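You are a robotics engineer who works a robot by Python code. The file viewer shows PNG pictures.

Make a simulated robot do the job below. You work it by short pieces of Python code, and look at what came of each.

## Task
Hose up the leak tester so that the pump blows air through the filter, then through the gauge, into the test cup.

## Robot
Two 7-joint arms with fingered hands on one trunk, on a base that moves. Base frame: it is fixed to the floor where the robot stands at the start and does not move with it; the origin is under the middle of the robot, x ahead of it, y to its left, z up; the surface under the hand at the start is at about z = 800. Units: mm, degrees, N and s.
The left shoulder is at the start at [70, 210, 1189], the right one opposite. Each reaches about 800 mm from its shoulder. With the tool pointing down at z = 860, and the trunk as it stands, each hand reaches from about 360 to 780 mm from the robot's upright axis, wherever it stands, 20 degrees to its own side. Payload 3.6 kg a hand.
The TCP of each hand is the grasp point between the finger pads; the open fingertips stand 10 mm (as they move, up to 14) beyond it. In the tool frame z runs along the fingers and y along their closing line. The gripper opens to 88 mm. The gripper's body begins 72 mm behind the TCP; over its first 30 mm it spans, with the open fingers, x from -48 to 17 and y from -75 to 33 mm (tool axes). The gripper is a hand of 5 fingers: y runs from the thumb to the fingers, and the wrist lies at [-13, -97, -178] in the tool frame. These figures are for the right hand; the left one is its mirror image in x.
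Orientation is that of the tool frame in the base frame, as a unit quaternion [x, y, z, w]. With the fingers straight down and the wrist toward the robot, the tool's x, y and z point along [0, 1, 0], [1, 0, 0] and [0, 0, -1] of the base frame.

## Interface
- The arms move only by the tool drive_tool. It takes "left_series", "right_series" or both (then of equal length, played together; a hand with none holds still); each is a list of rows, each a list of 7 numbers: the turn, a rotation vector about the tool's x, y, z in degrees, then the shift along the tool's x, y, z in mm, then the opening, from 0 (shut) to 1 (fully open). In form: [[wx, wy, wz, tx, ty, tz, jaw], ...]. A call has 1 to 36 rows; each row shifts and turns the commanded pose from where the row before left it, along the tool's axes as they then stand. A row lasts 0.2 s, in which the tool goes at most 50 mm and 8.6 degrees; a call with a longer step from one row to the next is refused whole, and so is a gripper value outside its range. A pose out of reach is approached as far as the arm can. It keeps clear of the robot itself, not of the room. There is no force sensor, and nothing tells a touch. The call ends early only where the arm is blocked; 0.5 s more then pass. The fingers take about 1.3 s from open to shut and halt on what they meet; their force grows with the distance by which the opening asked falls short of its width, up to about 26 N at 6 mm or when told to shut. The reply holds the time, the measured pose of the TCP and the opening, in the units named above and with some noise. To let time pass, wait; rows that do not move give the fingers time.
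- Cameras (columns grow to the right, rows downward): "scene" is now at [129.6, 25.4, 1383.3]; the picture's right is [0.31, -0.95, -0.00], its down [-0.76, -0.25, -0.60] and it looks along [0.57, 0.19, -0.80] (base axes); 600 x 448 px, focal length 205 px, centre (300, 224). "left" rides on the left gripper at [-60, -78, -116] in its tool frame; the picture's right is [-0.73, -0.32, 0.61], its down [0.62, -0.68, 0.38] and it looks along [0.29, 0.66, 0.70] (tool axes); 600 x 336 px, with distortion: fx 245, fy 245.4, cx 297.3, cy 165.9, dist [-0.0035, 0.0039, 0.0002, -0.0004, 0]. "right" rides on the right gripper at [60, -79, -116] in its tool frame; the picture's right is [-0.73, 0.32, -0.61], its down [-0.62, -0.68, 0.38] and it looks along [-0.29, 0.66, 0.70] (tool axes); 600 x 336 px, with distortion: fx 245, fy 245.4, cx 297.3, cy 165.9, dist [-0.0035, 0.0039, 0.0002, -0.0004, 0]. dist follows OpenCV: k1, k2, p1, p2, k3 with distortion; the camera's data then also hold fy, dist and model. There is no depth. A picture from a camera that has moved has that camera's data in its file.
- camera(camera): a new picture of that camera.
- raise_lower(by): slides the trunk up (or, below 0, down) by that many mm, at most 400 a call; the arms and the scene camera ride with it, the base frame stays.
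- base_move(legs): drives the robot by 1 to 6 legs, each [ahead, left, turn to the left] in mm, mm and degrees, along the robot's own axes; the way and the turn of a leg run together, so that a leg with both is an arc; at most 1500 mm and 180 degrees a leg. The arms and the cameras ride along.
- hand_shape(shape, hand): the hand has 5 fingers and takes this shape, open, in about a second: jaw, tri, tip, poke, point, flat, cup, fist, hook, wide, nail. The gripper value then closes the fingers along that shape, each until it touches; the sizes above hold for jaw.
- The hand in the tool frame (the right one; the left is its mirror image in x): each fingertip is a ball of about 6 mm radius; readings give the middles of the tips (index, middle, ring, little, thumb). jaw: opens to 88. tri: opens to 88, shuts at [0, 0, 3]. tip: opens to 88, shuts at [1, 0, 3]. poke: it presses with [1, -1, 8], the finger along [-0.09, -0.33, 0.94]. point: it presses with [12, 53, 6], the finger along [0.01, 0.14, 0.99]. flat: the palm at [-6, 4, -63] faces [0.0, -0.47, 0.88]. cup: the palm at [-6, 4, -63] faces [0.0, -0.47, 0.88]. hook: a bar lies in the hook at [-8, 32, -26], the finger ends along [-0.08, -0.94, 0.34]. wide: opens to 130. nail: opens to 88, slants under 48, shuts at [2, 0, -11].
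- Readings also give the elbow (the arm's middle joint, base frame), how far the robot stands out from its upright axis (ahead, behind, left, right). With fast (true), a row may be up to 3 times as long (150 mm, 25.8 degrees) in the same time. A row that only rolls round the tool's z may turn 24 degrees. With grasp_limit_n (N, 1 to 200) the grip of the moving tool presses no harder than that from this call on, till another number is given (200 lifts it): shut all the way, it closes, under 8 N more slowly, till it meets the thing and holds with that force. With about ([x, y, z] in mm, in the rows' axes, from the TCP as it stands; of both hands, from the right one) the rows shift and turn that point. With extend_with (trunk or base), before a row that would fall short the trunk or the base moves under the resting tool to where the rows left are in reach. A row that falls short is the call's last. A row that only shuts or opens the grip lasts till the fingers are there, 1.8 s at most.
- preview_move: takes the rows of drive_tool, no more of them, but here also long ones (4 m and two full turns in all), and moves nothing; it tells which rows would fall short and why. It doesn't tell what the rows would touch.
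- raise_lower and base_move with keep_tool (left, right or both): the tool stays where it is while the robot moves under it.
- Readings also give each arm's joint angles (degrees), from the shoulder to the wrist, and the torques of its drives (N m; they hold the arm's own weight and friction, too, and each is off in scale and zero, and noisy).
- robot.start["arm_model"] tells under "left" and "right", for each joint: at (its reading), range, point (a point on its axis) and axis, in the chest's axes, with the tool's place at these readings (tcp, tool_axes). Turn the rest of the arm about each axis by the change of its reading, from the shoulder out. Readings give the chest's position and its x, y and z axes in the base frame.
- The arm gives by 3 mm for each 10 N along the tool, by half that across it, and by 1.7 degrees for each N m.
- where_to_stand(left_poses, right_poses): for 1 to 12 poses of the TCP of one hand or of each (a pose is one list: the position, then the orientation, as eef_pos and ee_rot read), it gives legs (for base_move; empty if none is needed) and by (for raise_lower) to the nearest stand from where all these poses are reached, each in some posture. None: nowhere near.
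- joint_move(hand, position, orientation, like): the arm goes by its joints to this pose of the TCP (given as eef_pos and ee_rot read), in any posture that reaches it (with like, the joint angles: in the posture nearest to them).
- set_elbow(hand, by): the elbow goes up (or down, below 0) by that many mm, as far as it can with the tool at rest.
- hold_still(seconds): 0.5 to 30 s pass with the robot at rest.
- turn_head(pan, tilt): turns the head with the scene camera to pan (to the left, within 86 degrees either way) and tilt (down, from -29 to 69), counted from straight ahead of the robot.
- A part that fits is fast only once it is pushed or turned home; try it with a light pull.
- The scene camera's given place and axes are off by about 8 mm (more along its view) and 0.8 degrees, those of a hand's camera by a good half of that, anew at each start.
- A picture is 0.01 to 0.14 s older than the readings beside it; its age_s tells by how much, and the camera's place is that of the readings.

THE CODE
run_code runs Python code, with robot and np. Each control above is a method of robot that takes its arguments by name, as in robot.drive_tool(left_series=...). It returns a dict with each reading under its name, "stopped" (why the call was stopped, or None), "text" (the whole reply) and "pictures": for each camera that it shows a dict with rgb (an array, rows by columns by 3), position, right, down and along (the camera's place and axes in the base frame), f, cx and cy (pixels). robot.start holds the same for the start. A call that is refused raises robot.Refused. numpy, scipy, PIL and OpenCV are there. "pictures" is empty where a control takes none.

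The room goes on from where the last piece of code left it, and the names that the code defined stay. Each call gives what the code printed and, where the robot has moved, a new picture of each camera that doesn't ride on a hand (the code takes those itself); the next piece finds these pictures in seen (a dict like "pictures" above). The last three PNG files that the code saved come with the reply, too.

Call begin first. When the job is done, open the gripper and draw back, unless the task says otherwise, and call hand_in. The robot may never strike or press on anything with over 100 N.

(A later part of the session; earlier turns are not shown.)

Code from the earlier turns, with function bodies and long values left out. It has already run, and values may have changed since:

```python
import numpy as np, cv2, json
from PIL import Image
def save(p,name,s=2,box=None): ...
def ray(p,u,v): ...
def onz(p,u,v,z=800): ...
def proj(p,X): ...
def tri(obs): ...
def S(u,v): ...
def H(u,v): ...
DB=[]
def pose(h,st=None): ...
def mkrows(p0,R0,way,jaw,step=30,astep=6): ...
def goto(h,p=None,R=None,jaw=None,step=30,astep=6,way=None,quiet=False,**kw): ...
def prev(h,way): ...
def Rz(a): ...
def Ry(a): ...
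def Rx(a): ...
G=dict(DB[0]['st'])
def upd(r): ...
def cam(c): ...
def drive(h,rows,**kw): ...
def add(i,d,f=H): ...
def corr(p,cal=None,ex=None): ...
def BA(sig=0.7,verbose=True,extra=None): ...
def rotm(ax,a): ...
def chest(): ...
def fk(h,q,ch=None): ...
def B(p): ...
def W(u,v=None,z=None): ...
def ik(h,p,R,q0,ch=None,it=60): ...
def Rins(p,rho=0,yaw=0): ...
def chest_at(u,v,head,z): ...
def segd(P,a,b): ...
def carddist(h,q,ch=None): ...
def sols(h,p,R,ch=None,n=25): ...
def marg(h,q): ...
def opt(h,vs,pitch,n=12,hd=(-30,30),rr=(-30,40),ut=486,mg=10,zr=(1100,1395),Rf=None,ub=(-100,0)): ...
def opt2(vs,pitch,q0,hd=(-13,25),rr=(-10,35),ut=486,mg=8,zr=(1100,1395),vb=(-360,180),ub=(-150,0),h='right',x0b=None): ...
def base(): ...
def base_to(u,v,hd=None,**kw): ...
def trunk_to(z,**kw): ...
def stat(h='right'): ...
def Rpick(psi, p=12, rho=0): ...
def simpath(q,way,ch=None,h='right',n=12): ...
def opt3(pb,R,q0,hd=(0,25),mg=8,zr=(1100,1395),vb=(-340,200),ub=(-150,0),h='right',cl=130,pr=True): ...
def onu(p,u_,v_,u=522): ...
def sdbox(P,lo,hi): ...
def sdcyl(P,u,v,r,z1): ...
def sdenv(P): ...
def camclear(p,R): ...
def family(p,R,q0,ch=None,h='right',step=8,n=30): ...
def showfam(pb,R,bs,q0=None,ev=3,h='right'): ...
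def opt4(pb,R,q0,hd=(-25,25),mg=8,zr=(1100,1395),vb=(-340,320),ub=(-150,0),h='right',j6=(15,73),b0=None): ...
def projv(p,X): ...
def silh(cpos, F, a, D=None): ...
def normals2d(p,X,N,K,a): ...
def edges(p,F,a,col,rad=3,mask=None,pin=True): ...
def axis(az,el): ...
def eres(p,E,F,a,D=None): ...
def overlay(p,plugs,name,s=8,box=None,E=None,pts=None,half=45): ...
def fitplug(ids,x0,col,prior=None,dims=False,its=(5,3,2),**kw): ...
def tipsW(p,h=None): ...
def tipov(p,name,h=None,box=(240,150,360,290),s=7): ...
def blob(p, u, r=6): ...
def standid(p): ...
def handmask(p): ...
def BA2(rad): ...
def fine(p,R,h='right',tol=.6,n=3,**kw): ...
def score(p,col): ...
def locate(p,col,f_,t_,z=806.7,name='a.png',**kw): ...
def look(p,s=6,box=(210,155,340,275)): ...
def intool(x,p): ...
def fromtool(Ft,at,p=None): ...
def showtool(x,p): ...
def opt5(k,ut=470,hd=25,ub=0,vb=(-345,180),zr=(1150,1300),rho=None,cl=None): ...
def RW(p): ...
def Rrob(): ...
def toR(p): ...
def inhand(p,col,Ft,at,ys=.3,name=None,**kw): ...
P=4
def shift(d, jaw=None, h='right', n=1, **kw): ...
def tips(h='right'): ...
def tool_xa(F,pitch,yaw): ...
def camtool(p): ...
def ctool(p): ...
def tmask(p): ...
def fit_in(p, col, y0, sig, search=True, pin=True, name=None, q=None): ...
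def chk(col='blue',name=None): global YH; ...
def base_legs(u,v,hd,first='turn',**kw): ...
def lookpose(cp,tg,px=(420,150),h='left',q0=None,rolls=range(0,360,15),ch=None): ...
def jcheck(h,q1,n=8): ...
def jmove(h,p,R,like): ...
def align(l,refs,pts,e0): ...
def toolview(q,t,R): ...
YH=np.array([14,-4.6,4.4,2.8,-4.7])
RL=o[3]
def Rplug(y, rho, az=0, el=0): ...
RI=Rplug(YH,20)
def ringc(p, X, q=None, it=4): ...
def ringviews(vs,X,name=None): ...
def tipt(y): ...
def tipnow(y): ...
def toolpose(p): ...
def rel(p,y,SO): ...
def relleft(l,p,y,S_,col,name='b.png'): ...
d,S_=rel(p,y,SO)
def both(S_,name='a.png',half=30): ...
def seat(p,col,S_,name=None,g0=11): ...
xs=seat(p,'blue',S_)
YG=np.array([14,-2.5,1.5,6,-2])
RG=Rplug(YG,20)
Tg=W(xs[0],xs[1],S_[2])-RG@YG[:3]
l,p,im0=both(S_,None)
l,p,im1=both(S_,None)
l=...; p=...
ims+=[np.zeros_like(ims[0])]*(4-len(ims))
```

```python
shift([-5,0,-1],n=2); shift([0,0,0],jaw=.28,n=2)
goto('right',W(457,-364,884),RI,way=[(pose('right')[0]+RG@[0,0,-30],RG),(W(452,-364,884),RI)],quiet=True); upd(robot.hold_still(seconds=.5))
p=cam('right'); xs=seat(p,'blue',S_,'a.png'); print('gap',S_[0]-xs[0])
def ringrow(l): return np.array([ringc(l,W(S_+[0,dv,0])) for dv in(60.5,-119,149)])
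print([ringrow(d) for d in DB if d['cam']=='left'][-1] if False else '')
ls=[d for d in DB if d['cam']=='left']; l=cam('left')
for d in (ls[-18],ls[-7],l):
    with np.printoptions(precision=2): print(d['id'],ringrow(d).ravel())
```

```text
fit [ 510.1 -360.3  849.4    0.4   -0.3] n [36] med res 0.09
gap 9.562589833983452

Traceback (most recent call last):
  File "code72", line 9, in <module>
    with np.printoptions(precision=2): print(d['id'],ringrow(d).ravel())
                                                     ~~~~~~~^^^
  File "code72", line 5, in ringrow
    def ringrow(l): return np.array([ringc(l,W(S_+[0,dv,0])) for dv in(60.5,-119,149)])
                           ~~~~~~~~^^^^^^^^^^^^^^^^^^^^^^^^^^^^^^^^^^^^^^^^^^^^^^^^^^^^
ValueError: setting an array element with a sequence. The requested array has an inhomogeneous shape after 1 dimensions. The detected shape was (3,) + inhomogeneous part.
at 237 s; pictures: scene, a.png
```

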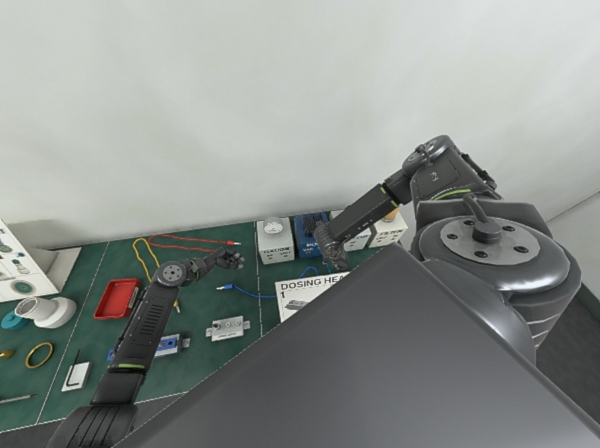

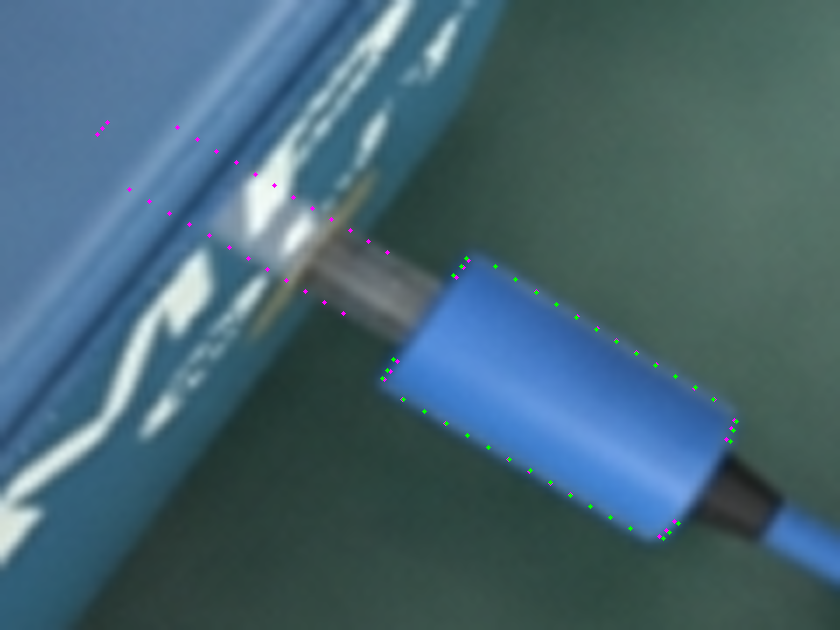

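```python
YG=np.array([14,-2.8,3.8,5,-2]); RG=Rplug(YG,20)
Tg=W(509.3,-360,S_[2])-RG@YG[:3]
goto('right',Tg+RG@[0,0,-28],RG,quiet=True); goto('right',Tg,RG,step=7,quiet=True); upd(robot.hold_still(seconds=.5)); print(B(pose('right')[0]),B(Tg),np.round(G['right_joint torques'],2))
l0=cam('left')
def sleeve_end(l,col='blue'):
    # centroid of the hose just behind the plug and of the dark strain relief, in pixels
    im=l['rgb'].astype(float); x0,y0=SRC; sub=im[y0-9:y0+10,x0-9:x0+10]; w=np.clip(38-sub[...,1],0,None); yy,xx=np.mgrid[-9:10,-9:10]
    return np.array([(w*xx).sum(),(w*yy).sum()])/w.sum()
SRC=(465,199)
shift([0,0,0],jaw=0,n=2,grasp_limit_n=10); print(B(pose('right')[0]),G['right_opening'],tips(),np.round(G['right_joint torques'],2))
ims=[]
def crop(l): return overlay(l,[],None,10,(430,160,485,215))
l=cam('left'); ims.append(crop(l))
for i in range(4):
    shift([-1.2,0,0],n=2); l=cam('left'); ims.append(crop(l))
    print(B(pose('right')[0]),G['right_opening'],tips(),np.round(G['right_joint torques'],2))
Image.fromarray(np.vstack([np.hstack([crop(l0)]+ims[:2]),np.hstack(ims[2:])])).save('a.png')
```

```text
[ 495.3 -364.7  851. ] [ 494.9 -363.   851. ] [ 6.9  3.6  3.5  0.8 -0.1  0.1 -0.1]
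[ 495.3 -364.7  850.9] 7.4 [  8.4   6.4   3.1  -7.5   7.1   2.5   0.6 -14.4   3. ] [ 6.6  3.9  3.5  0.6 -0.1  0.1 -0.1]
[ 495.1 -364.7  851. ] 6.7 [  8.3   5.9   4.3  -7.5   7.1   2.5   0.6 -14.4   3. ] [ 6.   4.   3.   1.5 -0.   0.2 -0.1]
[ 495.3 -364.7  850.4] 6.1 [  9.    7.1   4.4  -7.5   7.1   2.5   0.6 -14.4   3. ] [ 5.   3.9  2.4  2.4  0.2  0.1 -0.2]
[ 494.2 -363.8  851.3] 6.1 [  9.    7.1   4.4  -7.5   7.1   2.5   0.6 -14.4   3. ] [ 4.2  3.5  2.   2.7  0.5  0.1 -0.2]
[ 490.8 -364.   853. ] 6.1 [  9.    7.1   4.4  -7.5   7.1   2.5   0.6 -14.4   3. ] [ 5.2  3.6  2.3  2.1  0.3  0.2 -0.1]
at 244 s; pictures: scene, a.png
```

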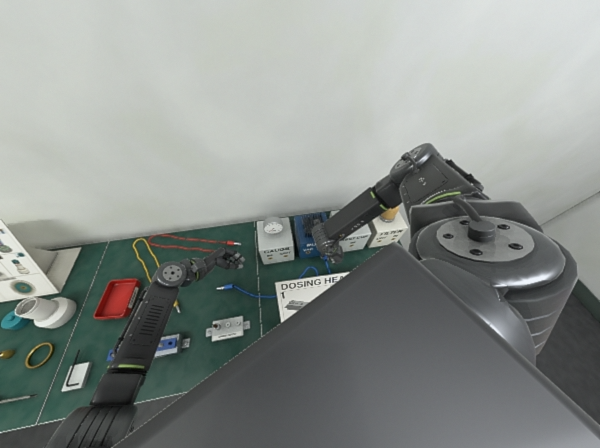

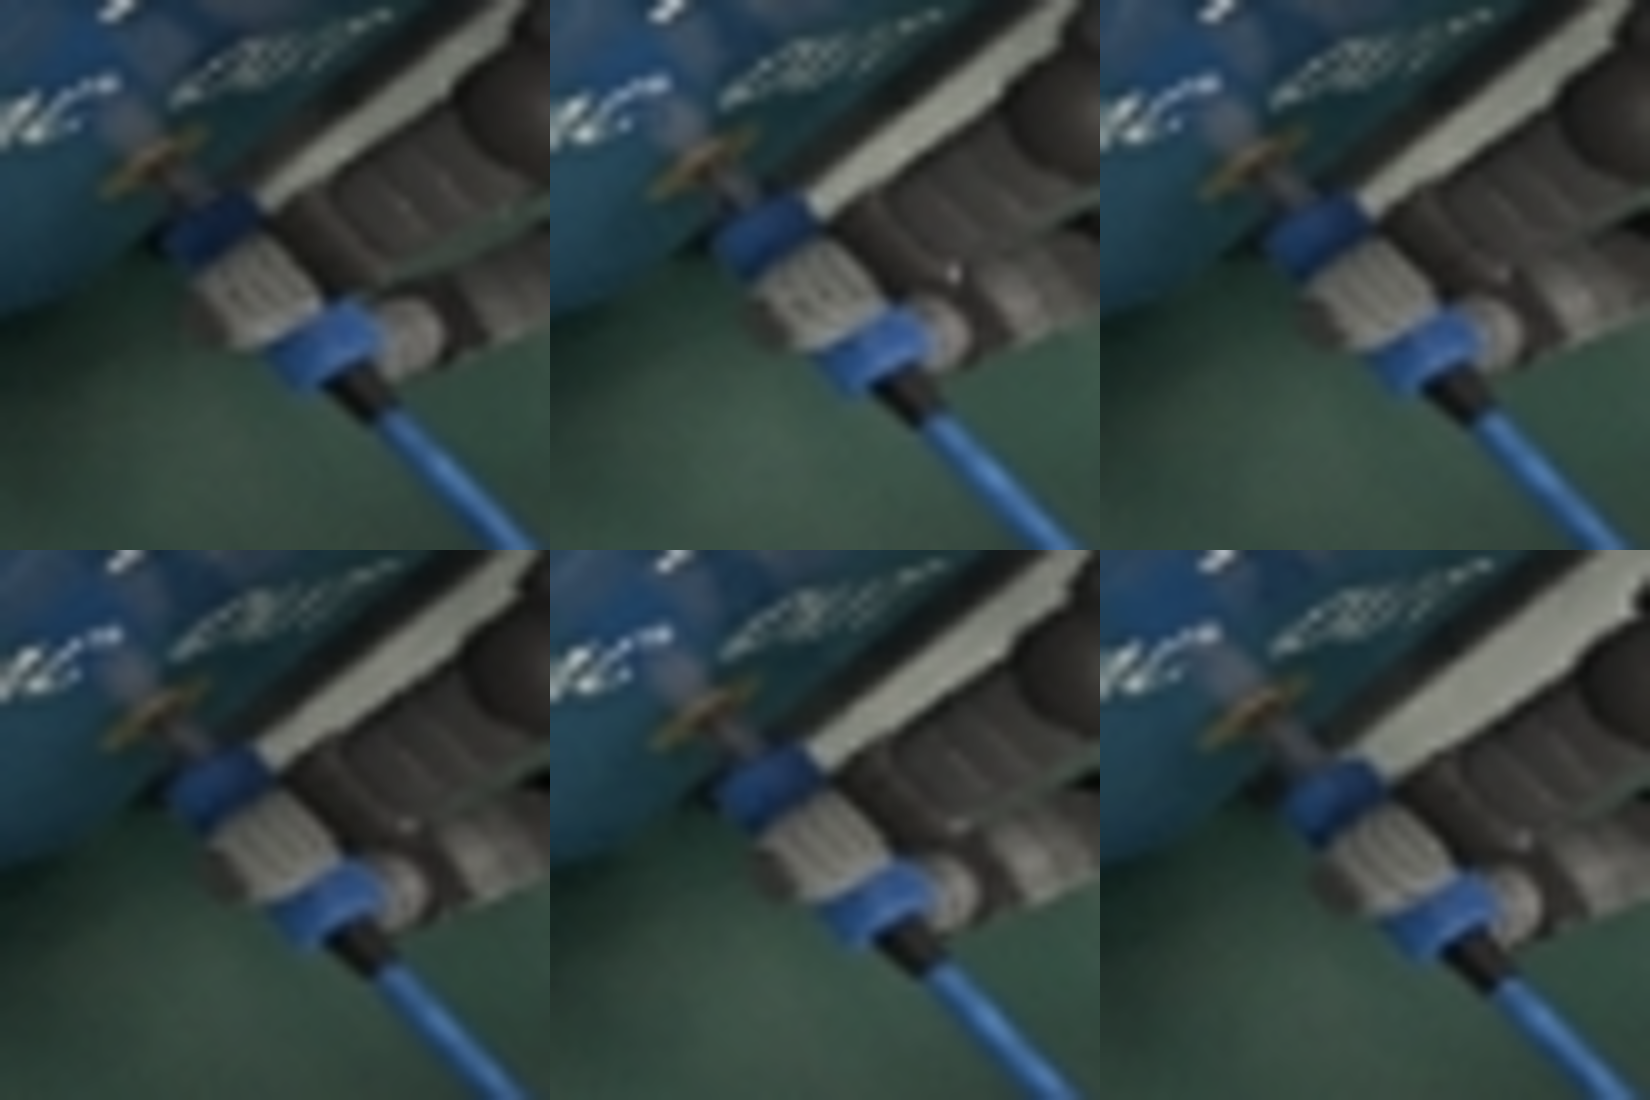

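```python
ims=[]
for d_ in(3,2,2,2,2):
    shift([d_,0,0],n=2); print(B(pose('right')[0]),G['right_opening'],np.round(G['right_joint torques'],2))
ims.append(crop(cam('left')))
shift([-4,0,0],n=2); shift([0,0,0],jaw=.28,n=2); ims.append(crop(cam('left')))
goto('right',pose('right')[0]+RG@[0,0,-35]+W(-21,0,0),RG,way=[(pose('right')[0]+RG@[0,0,-35],RG),(pose('right')[0]+RG@[0,0,-35]+W(-21,0,0),RG)],quiet=True)
stat()
Image.fromarray(np.hstack(ims+[crop(cam('left'))])).save('a.png')
```

```text
[ 492.  -365.5  851.9] 6.9 [ 8.1  3.   4.3  0.2 -0.3  0.  -0.2]
[ 493.5 -364.9  850.8] 7.3 [ 8.9  4.3  4.8  0.5 -0.7 -0.1 -0.1]
[ 495.1 -364.   850.9] 7.4 [10.1  3.1  5.4 -0.8 -0.9 -0.1 -0. ]
[ 496.2 -365.5  850.1] 7.2 [10.7  3.8  5.8 -1.5 -1.  -0.   0. ]
[ 496.7 -365.4  850.8] 7.0 [11.5  4.3  6.2 -1.7 -1.4  0.1  0.1]
right tcp [ 472.7 -376.5  883.7] q [  63.   61. -124.  108. -134.   61.   10.] elbow [ 438. -535. 1307.] wrist [ 445. -346. 1084.] card 102 257 open 23.4
at 252 s; pictures: scene, a.png
```

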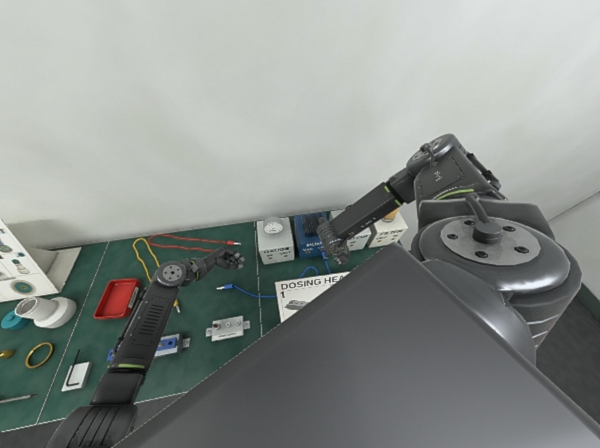

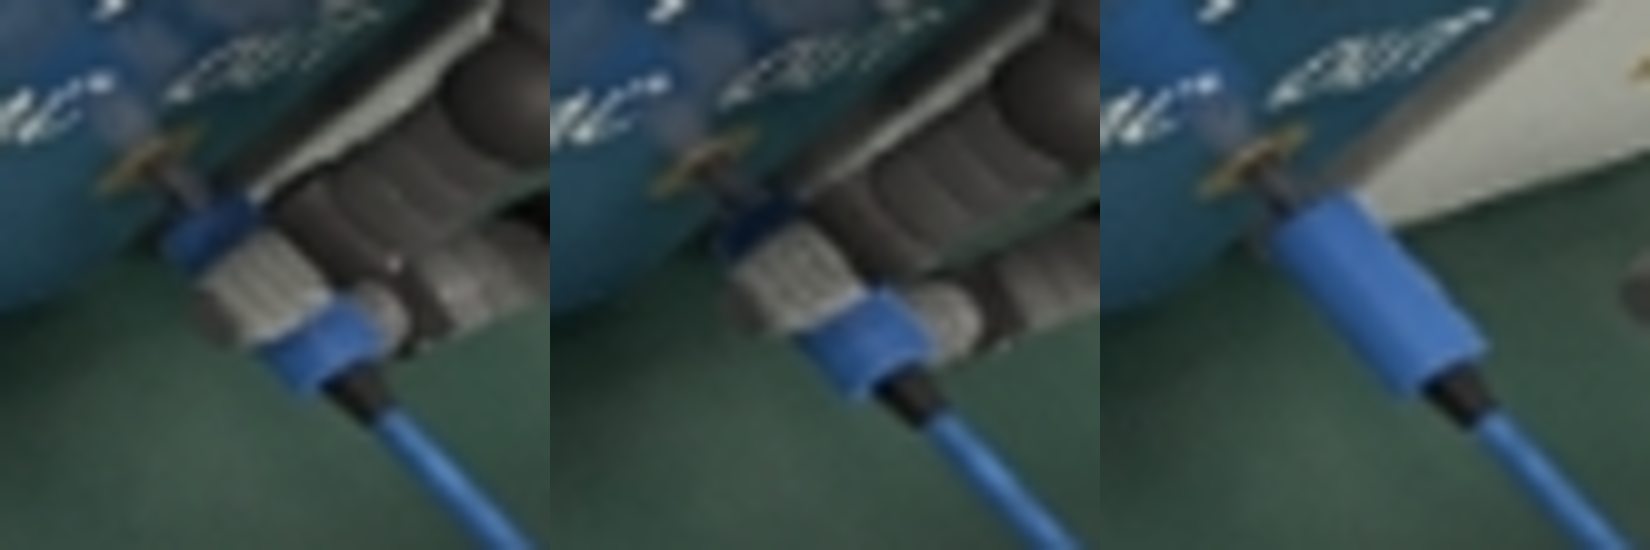

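```python
upd(robot.hand_shape(shape='tip',hand='right')); shift([0,0,0],jaw=.22)
Tg=W(473.5,-360,S_[2])-RG@[0.3,-2.5,3.6]
goto('right',Tg+RG@[0,0,-28],RG,quiet=True); goto('right',Tg,RG,step=7,quiet=True); upd(robot.hold_still(seconds=.5)); print(B(pose('right')[0]),B(Tg),np.round(G['right_joint torques'],2))
shift([0,0,0],jaw=0,n=2,grasp_limit_n=12); print(B(pose('right')[0]),G['right_opening'],tips(),np.round(G['right_joint torques'],2))
ims=[crop(cam('left'))]
for d_ in(4,3,3,3,3):
    shift([d_,0,0],n=2); print(B(pose('right')[0]),G['right_opening'],tips(),np.round(G['right_joint torques'],2)); ims.append(crop(cam('left')))
    if G['right_joint torques'][3]<-7.5: break
ims+=[np.zeros_like(ims[0])]*(6-len(ims))
Image.fromarray(np.vstack([np.hstack(ims[:3]),np.hstack(ims[3:])])).save('a.png')
```

```text
[ 473.4 -362.9  851.8] [ 472.8 -363.5  851.9] [ 6.5  3.8  3.2  1.2 -0.1  0.1 -0.1]
[ 471.9 -361.9  852.6] 0.0 [  3.2   6.    4.3  -7.   -2.7 -46.7  -0.4  -7.2   3.4] [ 7.1  4.3  3.5  0.  -0.4  0.4 -0.1]
[ 474.5 -362.1  853.7] 0.0 [  3.2   6.    4.3  -6.7  -1.2 -48.9  -0.6  -6.9   2.9] [10.2  4.7  5.6 -1.2 -1.1  0.3  0. ]
[ 477.5 -362.8  853. ] 0.0 [  3.2   6.    4.3  -6.7  -1.2 -48.9  -3.4  -6.7   2.6] [11.3  4.4  6.3 -2.1 -1.4  0.3  0.1]
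[ 478.7 -362.6  853.8] 0.0 [  3.2   6.    4.3  -6.7  -1.2 -48.9  -4.3  -7.2   1.5] [12.9  5.3  7.2 -3.3 -2.   0.5  0.2]
[ 482.8 -362.6  853.5] 0.0 [  3.2   6.    4.3  -6.7  -1.2 -48.9  -4.3  -7.2   1.5] [12.5  5.8  6.7 -2.5 -1.9  0.5  0.2]
[ 485.2 -362.5  854.4] 0.0 [  3.2   6.    4.3  -6.7  -1.2 -48.9  -4.3  -7.2   1.5] [12.7  5.5  6.9 -3.  -1.8  0.5  0.1]
at 264 s; pictures: scene, a.png
```

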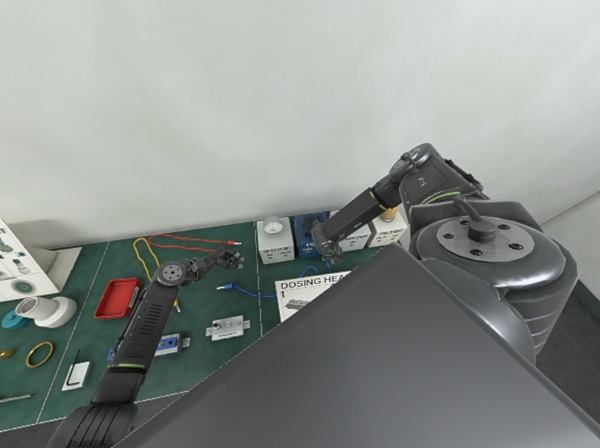

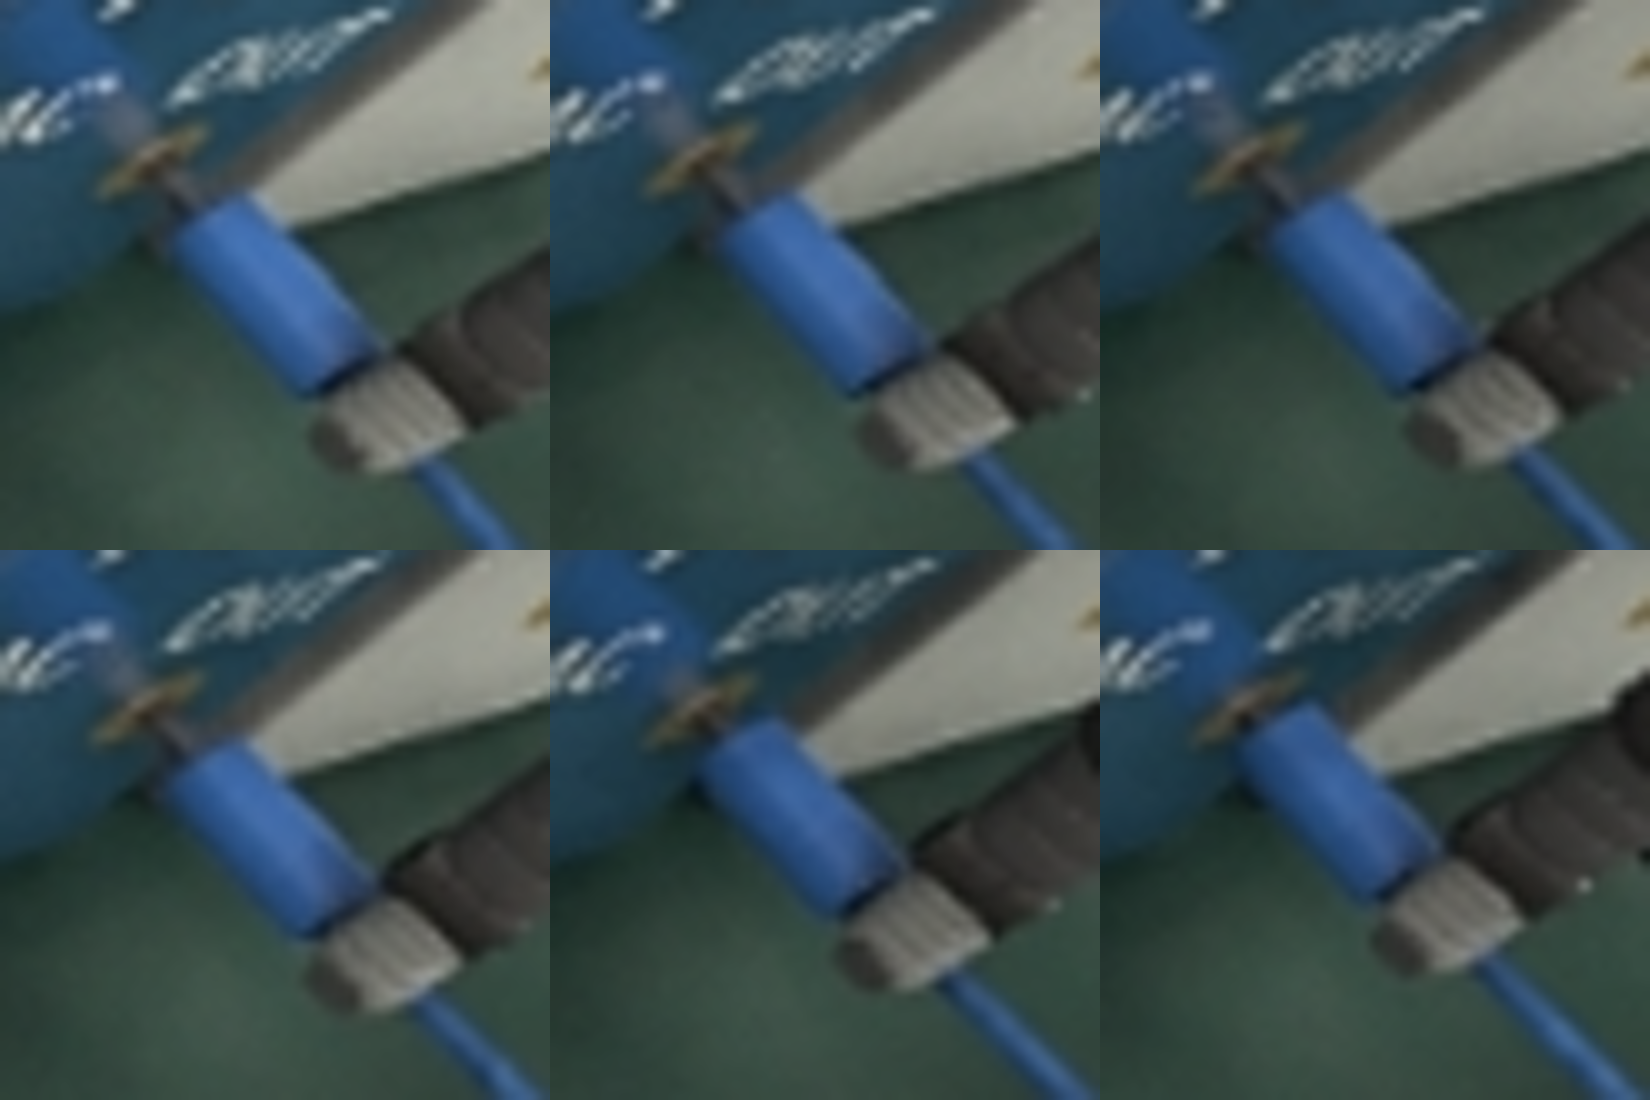

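```python
ims=[]
for d_ in(3,2,2,2,2,2):
    shift([d_,0,0],n=2); print(B(pose('right')[0]),G['right_opening'],tips(),np.round(G['right_joint torques'],2)); ims.append(crop(cam('left')))
    if G['right_joint torques'][3]<-6.5: break
ims+=[np.zeros_like(ims[0])]*(6-len(ims))
Image.fromarray(np.vstack([np.hstack(ims[:3]),np.hstack(ims[3:])])).save('a.png')
```

```text
[ 488.1 -362.4  853.3] 0.0 [  3.2   6.    4.3  -6.7  -1.2 -48.9  -4.3  -7.2   1.5] [12.5  5.5  6.8 -3.2 -1.9  0.3  0.1]
[ 488.  -363.   852.8] 0.0 [  3.2   6.    4.3  -6.7  -1.2 -48.9  -4.3  -7.2   1.5] [13.5  5.   7.3 -3.7 -2.1  0.4  0.2]
[ 488.6 -362.8  852.9] 0.0 [  3.2   6.    4.3  -6.7  -1.2 -48.9  -5.1  -7.    2.6] [15.8  5.4  8.8 -5.  -2.6  0.4  0.3]
[ 489.9 -362.3  852.6] 0.0 [  1.9   6.5   4.5  -6.7  -1.2 -48.9  -5.1  -7.    2.6] [16.5  5.8  8.8 -5.3 -3.   0.6  0.3]
[ 490.4 -362.4  852.7] 0.0 [  1.9   6.5   4.5  -6.7  -1.2 -48.9  -5.1  -7.    2.6] [18.1  6.5  9.2 -7.1 -3.4  0.6  0.4]
at 267 s; pictures: scene, a.png
```

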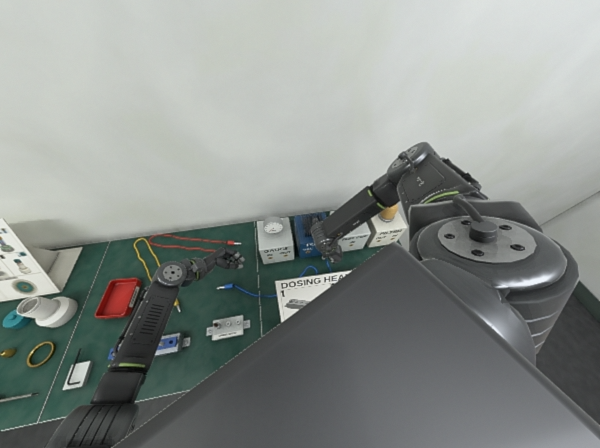

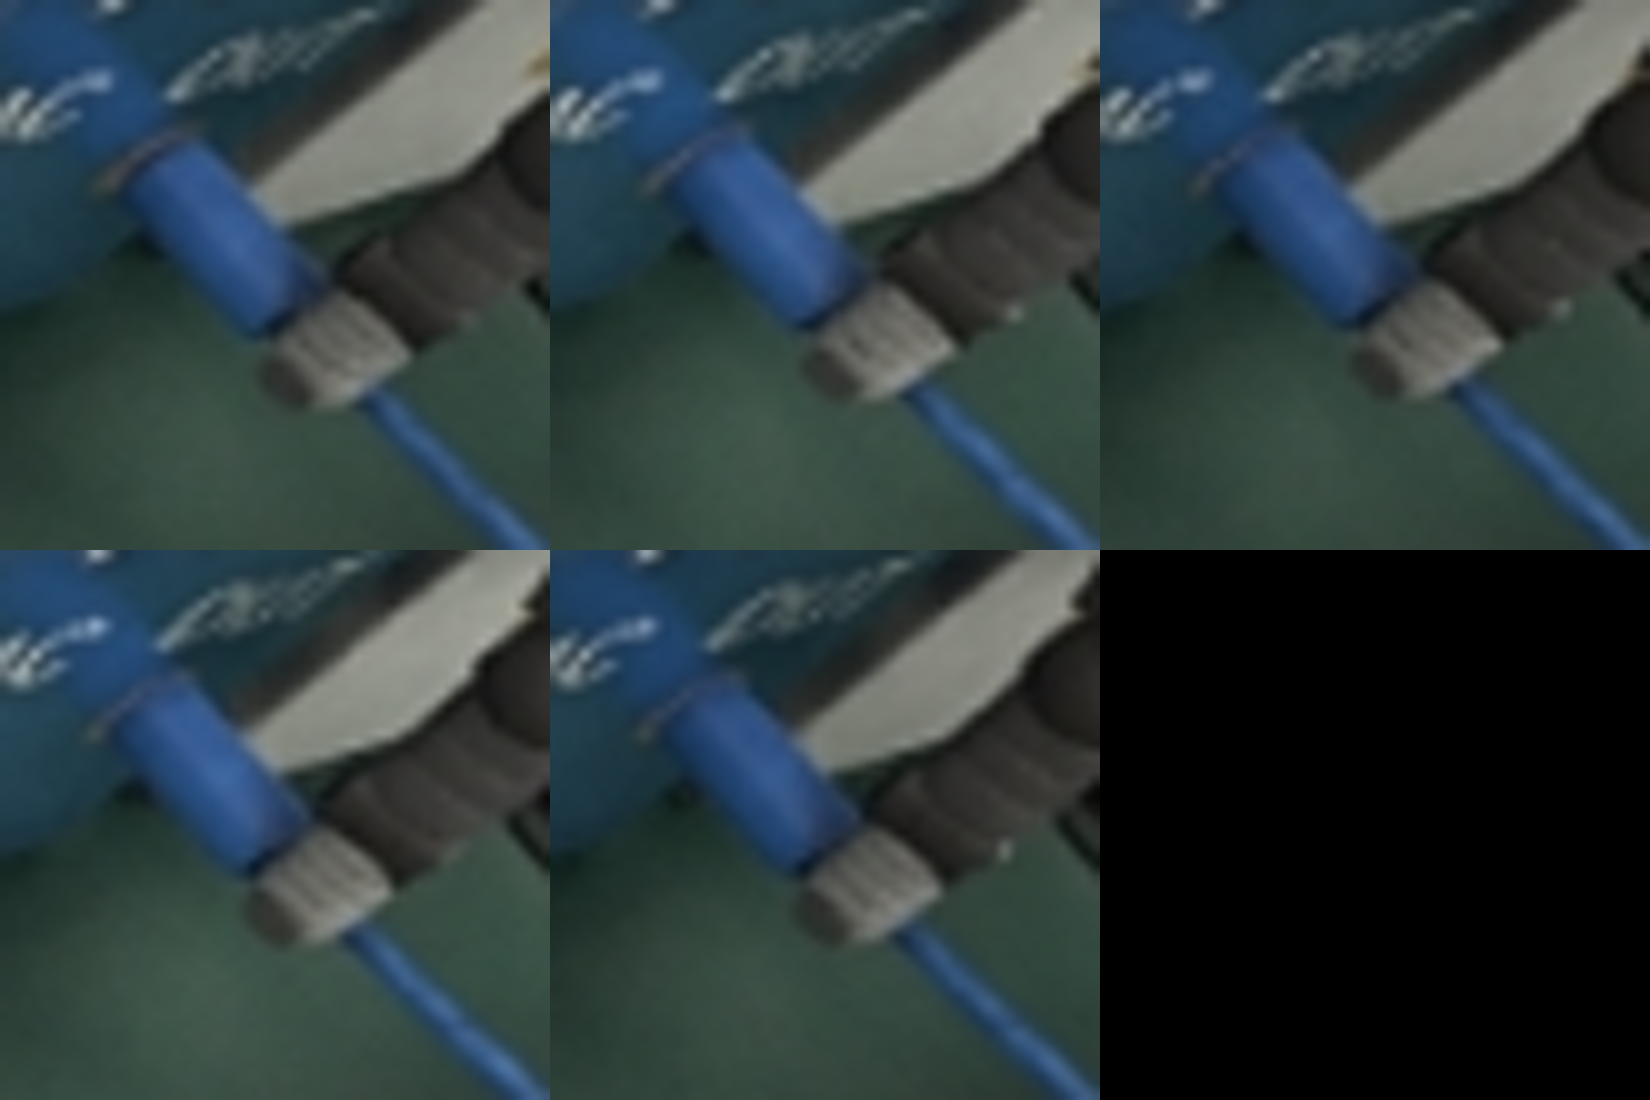

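```python
shift([-10,0,0],n=3); print(B(pose('right')[0]),np.round(G['right_joint torques'],2)); shift([0,0,0],jaw=.25,n=2); shift([-4,0,0])
goto('right',way=[(pose('right')[0]+RG@[0,0,-32],RG),(W(452,-364,886),RI)],quiet=True); upd(robot.hold_still(seconds=1))
p=cam('right'); xs=seat(p,'blue',S_,'a.png',g0=0.5); print('gap',S_[0]-xs[0]); l=cam('left'); save(l,'b.png')
```

```text
[ 489.8 -362.6  852.5] [ 9.9  5.3  5.3 -1.6 -1.3  0.5  0.1]
fit [ 519.4 -359.1  849.4    0.6    0. ] n [29] med res 0.05
gap 0.2848732585256357
at 272 s; pictures: scene, a.png, b.png
```

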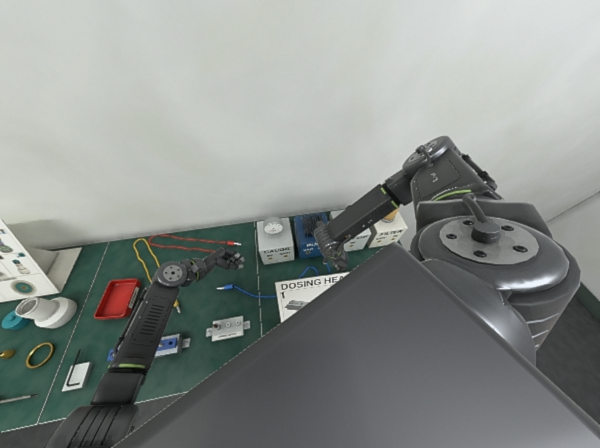

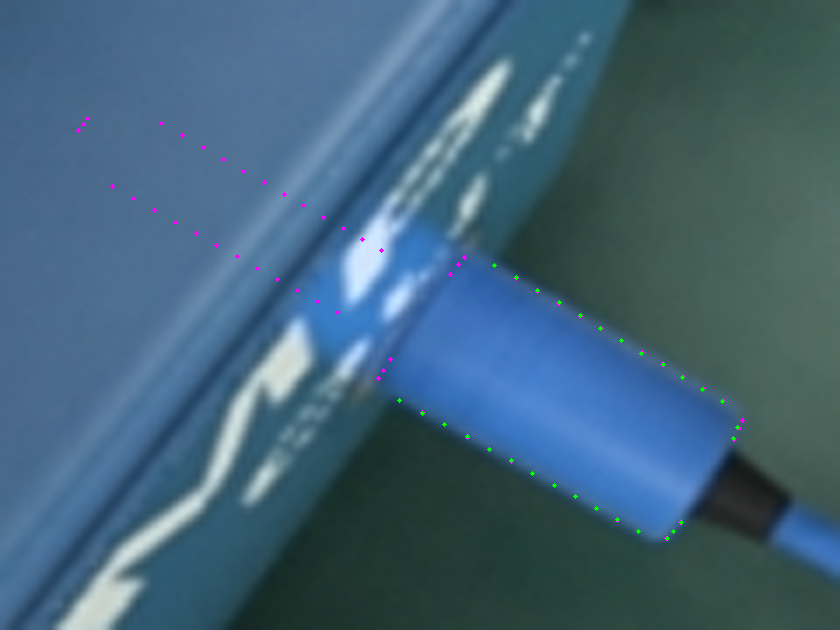

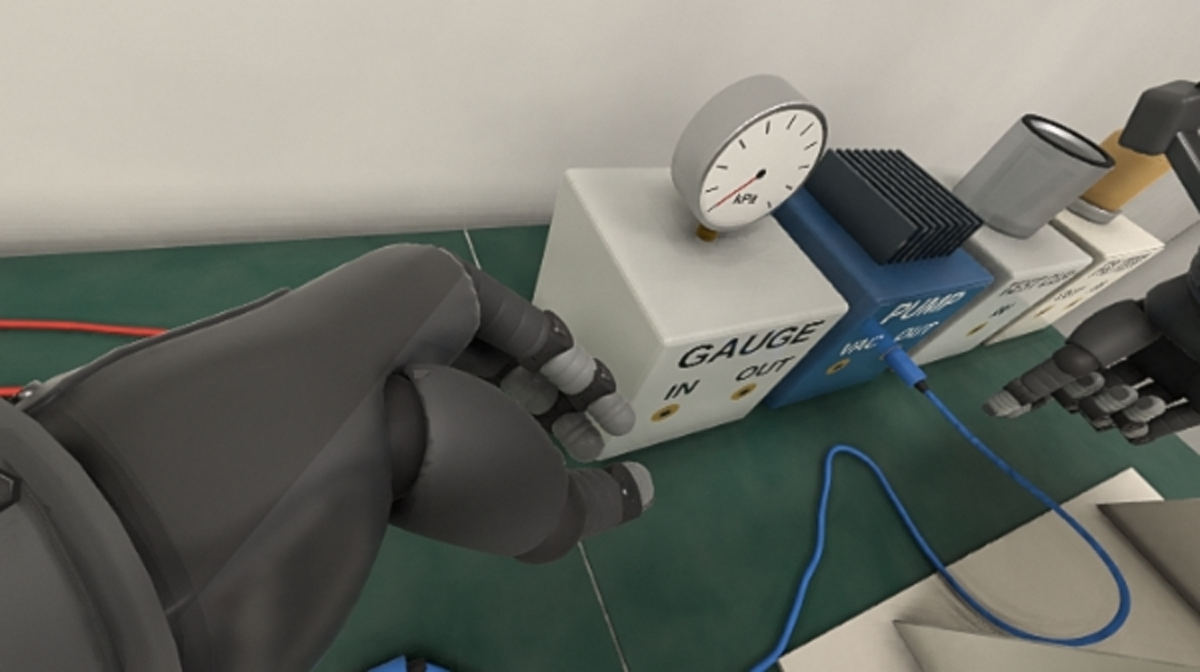

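```python
def rel_base(du,dv,z):  # offset from the base along the bench axes, as at heading 25
    b=base(); d=Rz(b[2]-25)@[du,dv,0]; return W(b[0]+d[0],b[1]+d[1],z)
def park_left():
    p_,R_=pose('left'); goto('left',way=[(p_+W(-20,60,140),R_),(rel_base(340,290,G['chest position'][2]-215),Rz(base()[2]-25)@RL)],step=45,quiet=True); stat('left')
goto('right',W(460,-364,975),RI,quiet=True); stat()
park_left()
upd(robot.hand_shape(shape='tri',hand='right')); shift([0,0,0],jaw=.3)
base_legs(40,140,24.6); base_legs(-150,260,4,first='move'); stat(); stat('left')
upd(robot.turn_head(pan=-25,tilt=52))
```

```text
right tcp [ 459.4 -364.5  974.5] q [  74.   70. -122.  124. -125.   74.    7.] elbow [ 426. -568. 1350.] wrist [ 444. -333. 1176.] card 145 293 open 23.4
left tcp [ 389.2   88.8 1185. ] q [ 18.  50. -20. 125.  78. -61.  21.] elbow [   9.  262. 1212.] wrist [ 279.  206. 1311.] card 452 500 open 7.4
base [ 34.5 140.1  24.7] None t 282.2
base [-145.6  264.3    3.9] None t 285.5
right tcp [181.1 -34.6 975.3] q [  74.   70. -122.  124. -125.   73.    6.] elbow [  77. -213. 1350.] wrist [ 177.   -1. 1175.] card 264 390 open 26.0
left tcp [ 274.6  413.6 1184.9] q [ 18.  50. -20. 125.  78. -61.  21.] elbow [ -20.  710. 1213.] wrist [ 213.  562. 1311.] card 783 851 open 7.4
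at 287 s; pictures: scene
```

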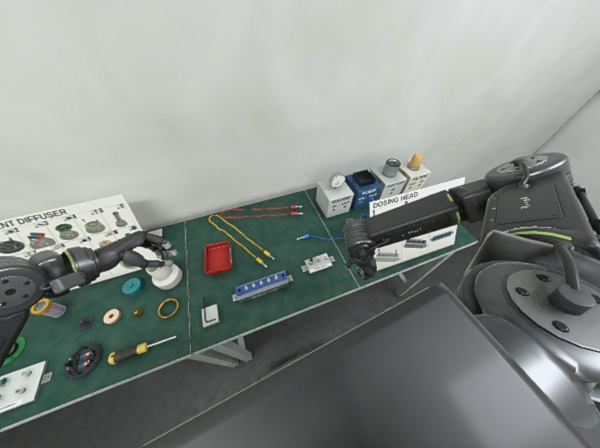

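```python
way=[(W(300,20,1010),Rpick(20,P,15)),(W(440,20,1020),Rpick(70,P))]
t=prev('right',way); print(t[:200])
goto('right',way=way,quiet=True); stat(); trunk_to(1295)
way=[(W(456,17,900),Rpick(91,P)),(W(456,17,850),Rpick(91,P))]
o_,ok=simpath(np.array(G['right_joint angles']),way+[(W(456,17,809),Rpick(91,P))]); print(ok,o_[-1],min(min(carddist('right',q)) for q in o_))
print(prev('right',way+[(W(456,17,809),Rpick(91,P))])[:200])
goto('right',way=way,quiet=True); stat(); a=cam('right'); save(a,'a.png')
```

```text
every row is in reach
right fingertips at the last pose, as now bent (base frame): [[444.0, 122.0, 1017.0], [443.0, 107.0, 1016.0], [416.0, 94.0, 1064.0], [414.0, 84.0, 1068.0], [405.0, 120.0, 1016.0]
right tcp [ 440.4   20.9 1020.2] q [  85.   48. -123.   94. -144.   49.  -75.] elbow [ 173. -138. 1372.] wrist [ 339.   29. 1198.] card 235 351 open 26.0
chest [-199.5, 224.8, 1294.1] None
True [  71.    40.3 -122.7   68.6 -150.3   20.   -88.3] 133.52457557552677
every row is in reach
right fingertips at the last pose, as now bent (base frame): [[457.0, 129.0, 807.0], [461.0, 115.0, 806.0], [441.0, 93.0, 853.0], [442.0, 83.0, 858.0], [421.0, 113.0, 806.0]]
right tcp [455.5  16.3 852. ] q [  76.   46. -121.   78. -145.   26.  -96.] elbow [ 173. -129. 1223.] wrist [ 357.  -11. 1029.] card 134 237 open 26.0
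at 295 s; pictures: scene, a.png
```

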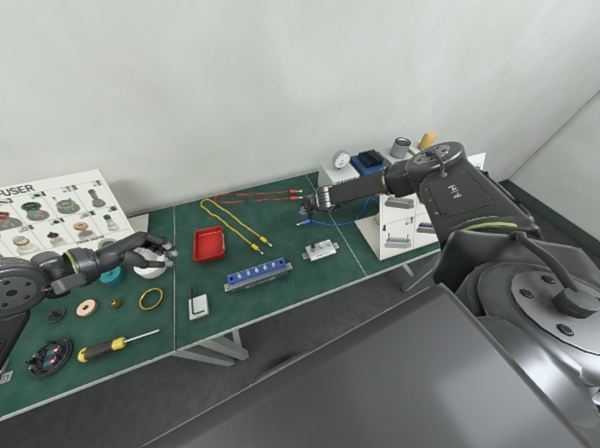

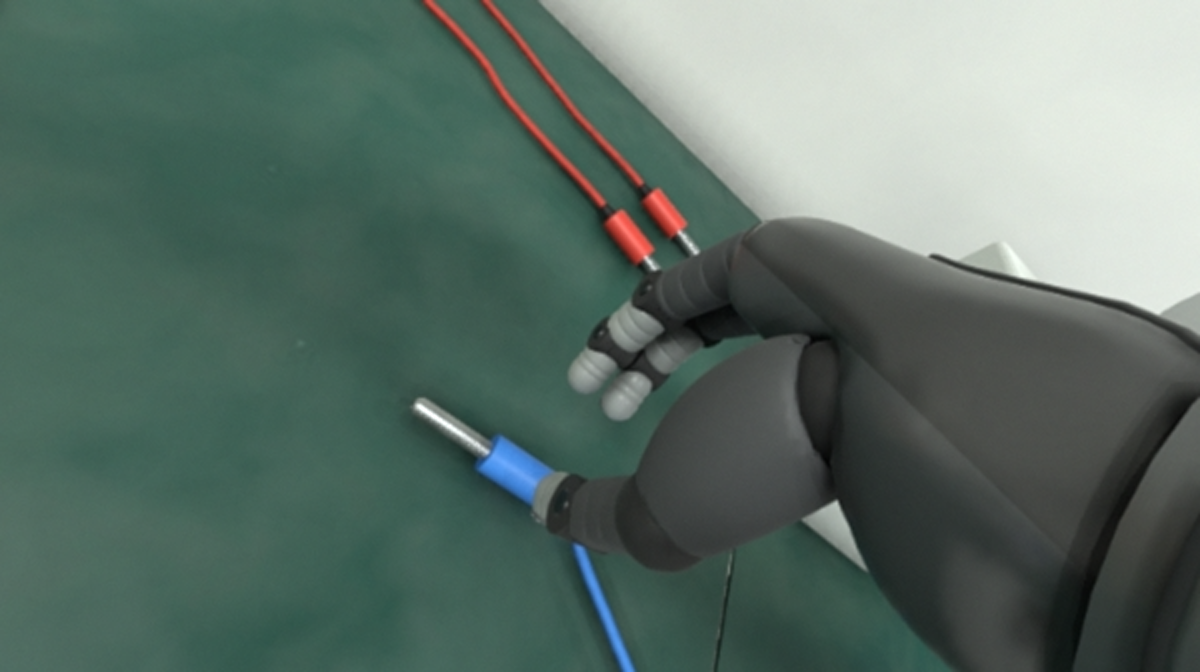

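```python
def camavg(c='right',n=4):
    ps=[cam(c) for i in range(n)]; p=ps[-1]
    sd=np.std([q['position'] for q in ps],0)
    for k in('position','right','down','along'): p[k]=np.mean([q[k] for q in ps],0)
    p['rgb']=np.mean([q['rgb'] for q in ps],0).round().astype(np.uint8); p['sd']=sd
    return p
def pick(x,col,Pp=4,Fx=14.0,Fy=-1.8,zt=809.2,force=6,jaw=.28):
    a_=B(axis(x[3],0)); T=x[:3]-Fx*a_; Rg=Rpick(x[3],Pp)
    goto('right',W(T[0],T[1],830),Rg,jaw=jaw,quiet=True); goto('right',W(T[0],T[1],816),Rg,step=7,quiet=True); upd(robot.hold_still(seconds=.5)); stat()
    c=camavg(); print('sd',c['sd'])
    x,E=fitplug([c['id']],x,col,prior=lambda y:[(y[2]-806.7)/.1,y[4]/.2],mask=handmask(c),its=(5,3,2))
    if len(E[0])<25: overlay(corr(c),[(W(x[:3]),axis(*x[3:5]))],'a.png',E=E[0]); raise Exception('poor fit')
    t,R=toolpose(c); Ft=R.T@(W(x[:3])-t); at=R.T@axis(*x[3:5]); yw=np.degrees(np.arctan2(at[1],at[0])); print('F in tool',Ft,'yaw %.1f'%yw,'tcp z %.1f'%t[2])
    Rn=R@Rz(yw); dz=zt-t[2]
    tn=W(x[:3])-Rn@[Fx,Fy,0]; tn[2]=t[2]; d=R.T@(tn-t)
    drive('right',[[0,0,float(yw),*map(float,d),jaw]]); t0=G['right_joint torques']
    shift([0,0,dz],n=3); print('down',B(pose('right')[0]),np.round(t0,1),np.round(G['right_joint torques'],1))
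    shift([0,0,0],jaw=0,n=2,grasp_limit_n=force); print(G['right_opening'],tips())
    c=camavg(n=3); t,R=toolpose(c); zF=(R.T@(np.r_[(t+R@[Fx,Fy,4])[:2],806.7]-t))[2]; pt=np.degrees(np.arcsin(R[2,0]))
    y,im=fit_in(c,col,[Fx,Fy,zF,pt,0],[3,4,.2,.3,5]); print('tcp z %.1f'%t[2])
    shift([0,0,12],n=3); c=cam('right'); y2,im2=fit_in(c,col,y,[3,4,.3,.3,5])
    Image.fromarray(np.hstack([im,im2])).save('a.png')
    return y2
x=locate(a,'blue',H(488,453),H(414,403),name=None)
YH=pick(x,'blue')
```

```text
fit [453.7  28.2 806.7  90.    0. ] n [51] med res 0.15
right tcp [454.9  13.8 816.2] q [  70.   44. -117.   72. -150.   23.  -92.] elbow [ 172. -119. 1196.] wrist [354. -14. 993.] card 129 224 open 25.3
sd [0. 0. 0.]
fit [453.6  29.4 806.7  89.6   0. ] n [48] med res 0.24
F in tool [14.7 -1.   9.9] yaw 0.5 tcp z 815.5
down [455.   14.4 810.3] [11.8  1.7  4.8 -1.1 -0.2 -0.1 -0.1] [10.4  2.1  4.7 -0.7 -0.3 -0.2 -0.1]
10.9 [  7.1  11.7   4.7  -7.3  12.1   3.4  -0.2 -11.1   1.8]
F [14.2  0.1  4.2] pitch 3.7 yaw 1.3 tip [44.1  0.8  6.1] n 44 res 0.37
tcp z 809.9
F [14.3 -0.2  4.2] pitch 3.7 yaw 0.7 tip [44.3  0.2  6.2] n 45 res 0.14
at 301 s; pictures: scene, a.png
```

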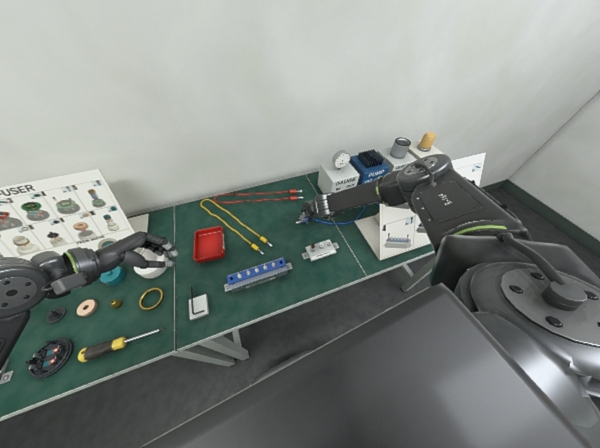

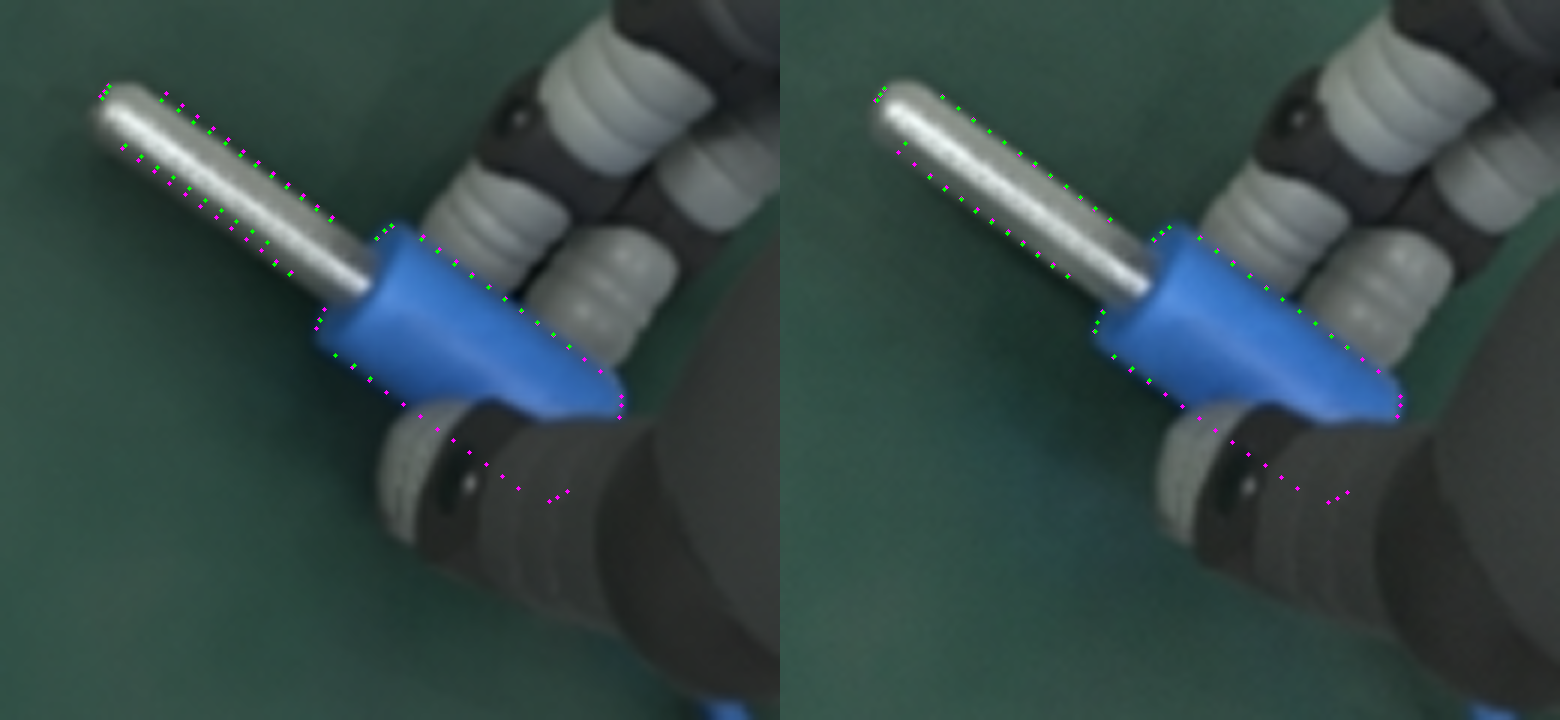

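```python
p0=B(pose('right')[0])
goto('right',way=[(W(p0[0],p0[1],860),Rpick(88,P)),(W(450,20,897),Rpick(40,P,20))],step=20,astep=5,quiet=True); stat()
trunk_to(1395)
goto('right',W(465,0,980),Rpick(15,P,25),astep=5,quiet=True); stat()
p,y,im=chk()
ok=base_legs(-50,200,14,keep_tool='right'); stat()
ok=ok and base_legs(48,140,25,keep_tool='right'); stat()
goto('right',W(460,-25,975),Rins(P,20),astep=4,quiet=True); stat()
p,y,im=chk(name='a.png'); save(p,'b.png')
```

```text
right tcp [450.2  22.3 897.9] q [  80.   42. -111.   75. -111.   59.  -79.] elbow [ 191. -110. 1238.] wrist [ 407.   28. 1098.] card 168 239 open 10.8
chest [-198.9, 226.1, 1396.3] None
right tcp [464.2   0.8 979.7] q [  75.   39. -107.   62. -103.   62.  -66.] elbow [ 197.  -92. 1321.] wrist [ 435.    8. 1182.] card 214 304 open 10.4
t 307.7 open 10.4 [  7.8  11.    2.8  -8.7  10.4   3.    0.3 -10.5   3.5] F [14.2 -0.8  4.1] pitch 3.7 yaw 1.0 tip [44.1 -0.2  6. ] n 38 res 0.27
base [-51.6 198.9  14.2] None t 312.4
right tcp [463.5  -0.9 980.9] q [  75.   61. -111.  101. -118.   65.  -36.] elbow [ 291. -193. 1342.] wrist [ 434.    6. 1182.] card 202 278 open 10.6
base [ 49.8 138.2  25. ] None t 317.4
right tcp [464.   -0.3 980. ] q [  69.   73. -116.  127. -133.   71.   -9.] elbow [ 412. -238. 1343.] wrist [ 433.    5. 1182.] card 205 281 open 11.7
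right tcp [458.8 -24.2 975.4] q [  67.   73. -115.  126. -130.   76.    4.] elbow [ 412. -237. 1339.] wrist [ 432.    5. 1175.] card 200 277 open 11.7
t 318.6 open 11.7 [  7.4  10.5   2.9  -7.6  11.5   2.2   1.1 -12.5   2.1] F [14.4 -0.8  4.1] pitch 3.7 yaw 1.0 tip [44.3 -0.2  6. ] n 41 res 0.25
at 319 s; pictures: scene, a.png, b.png
```

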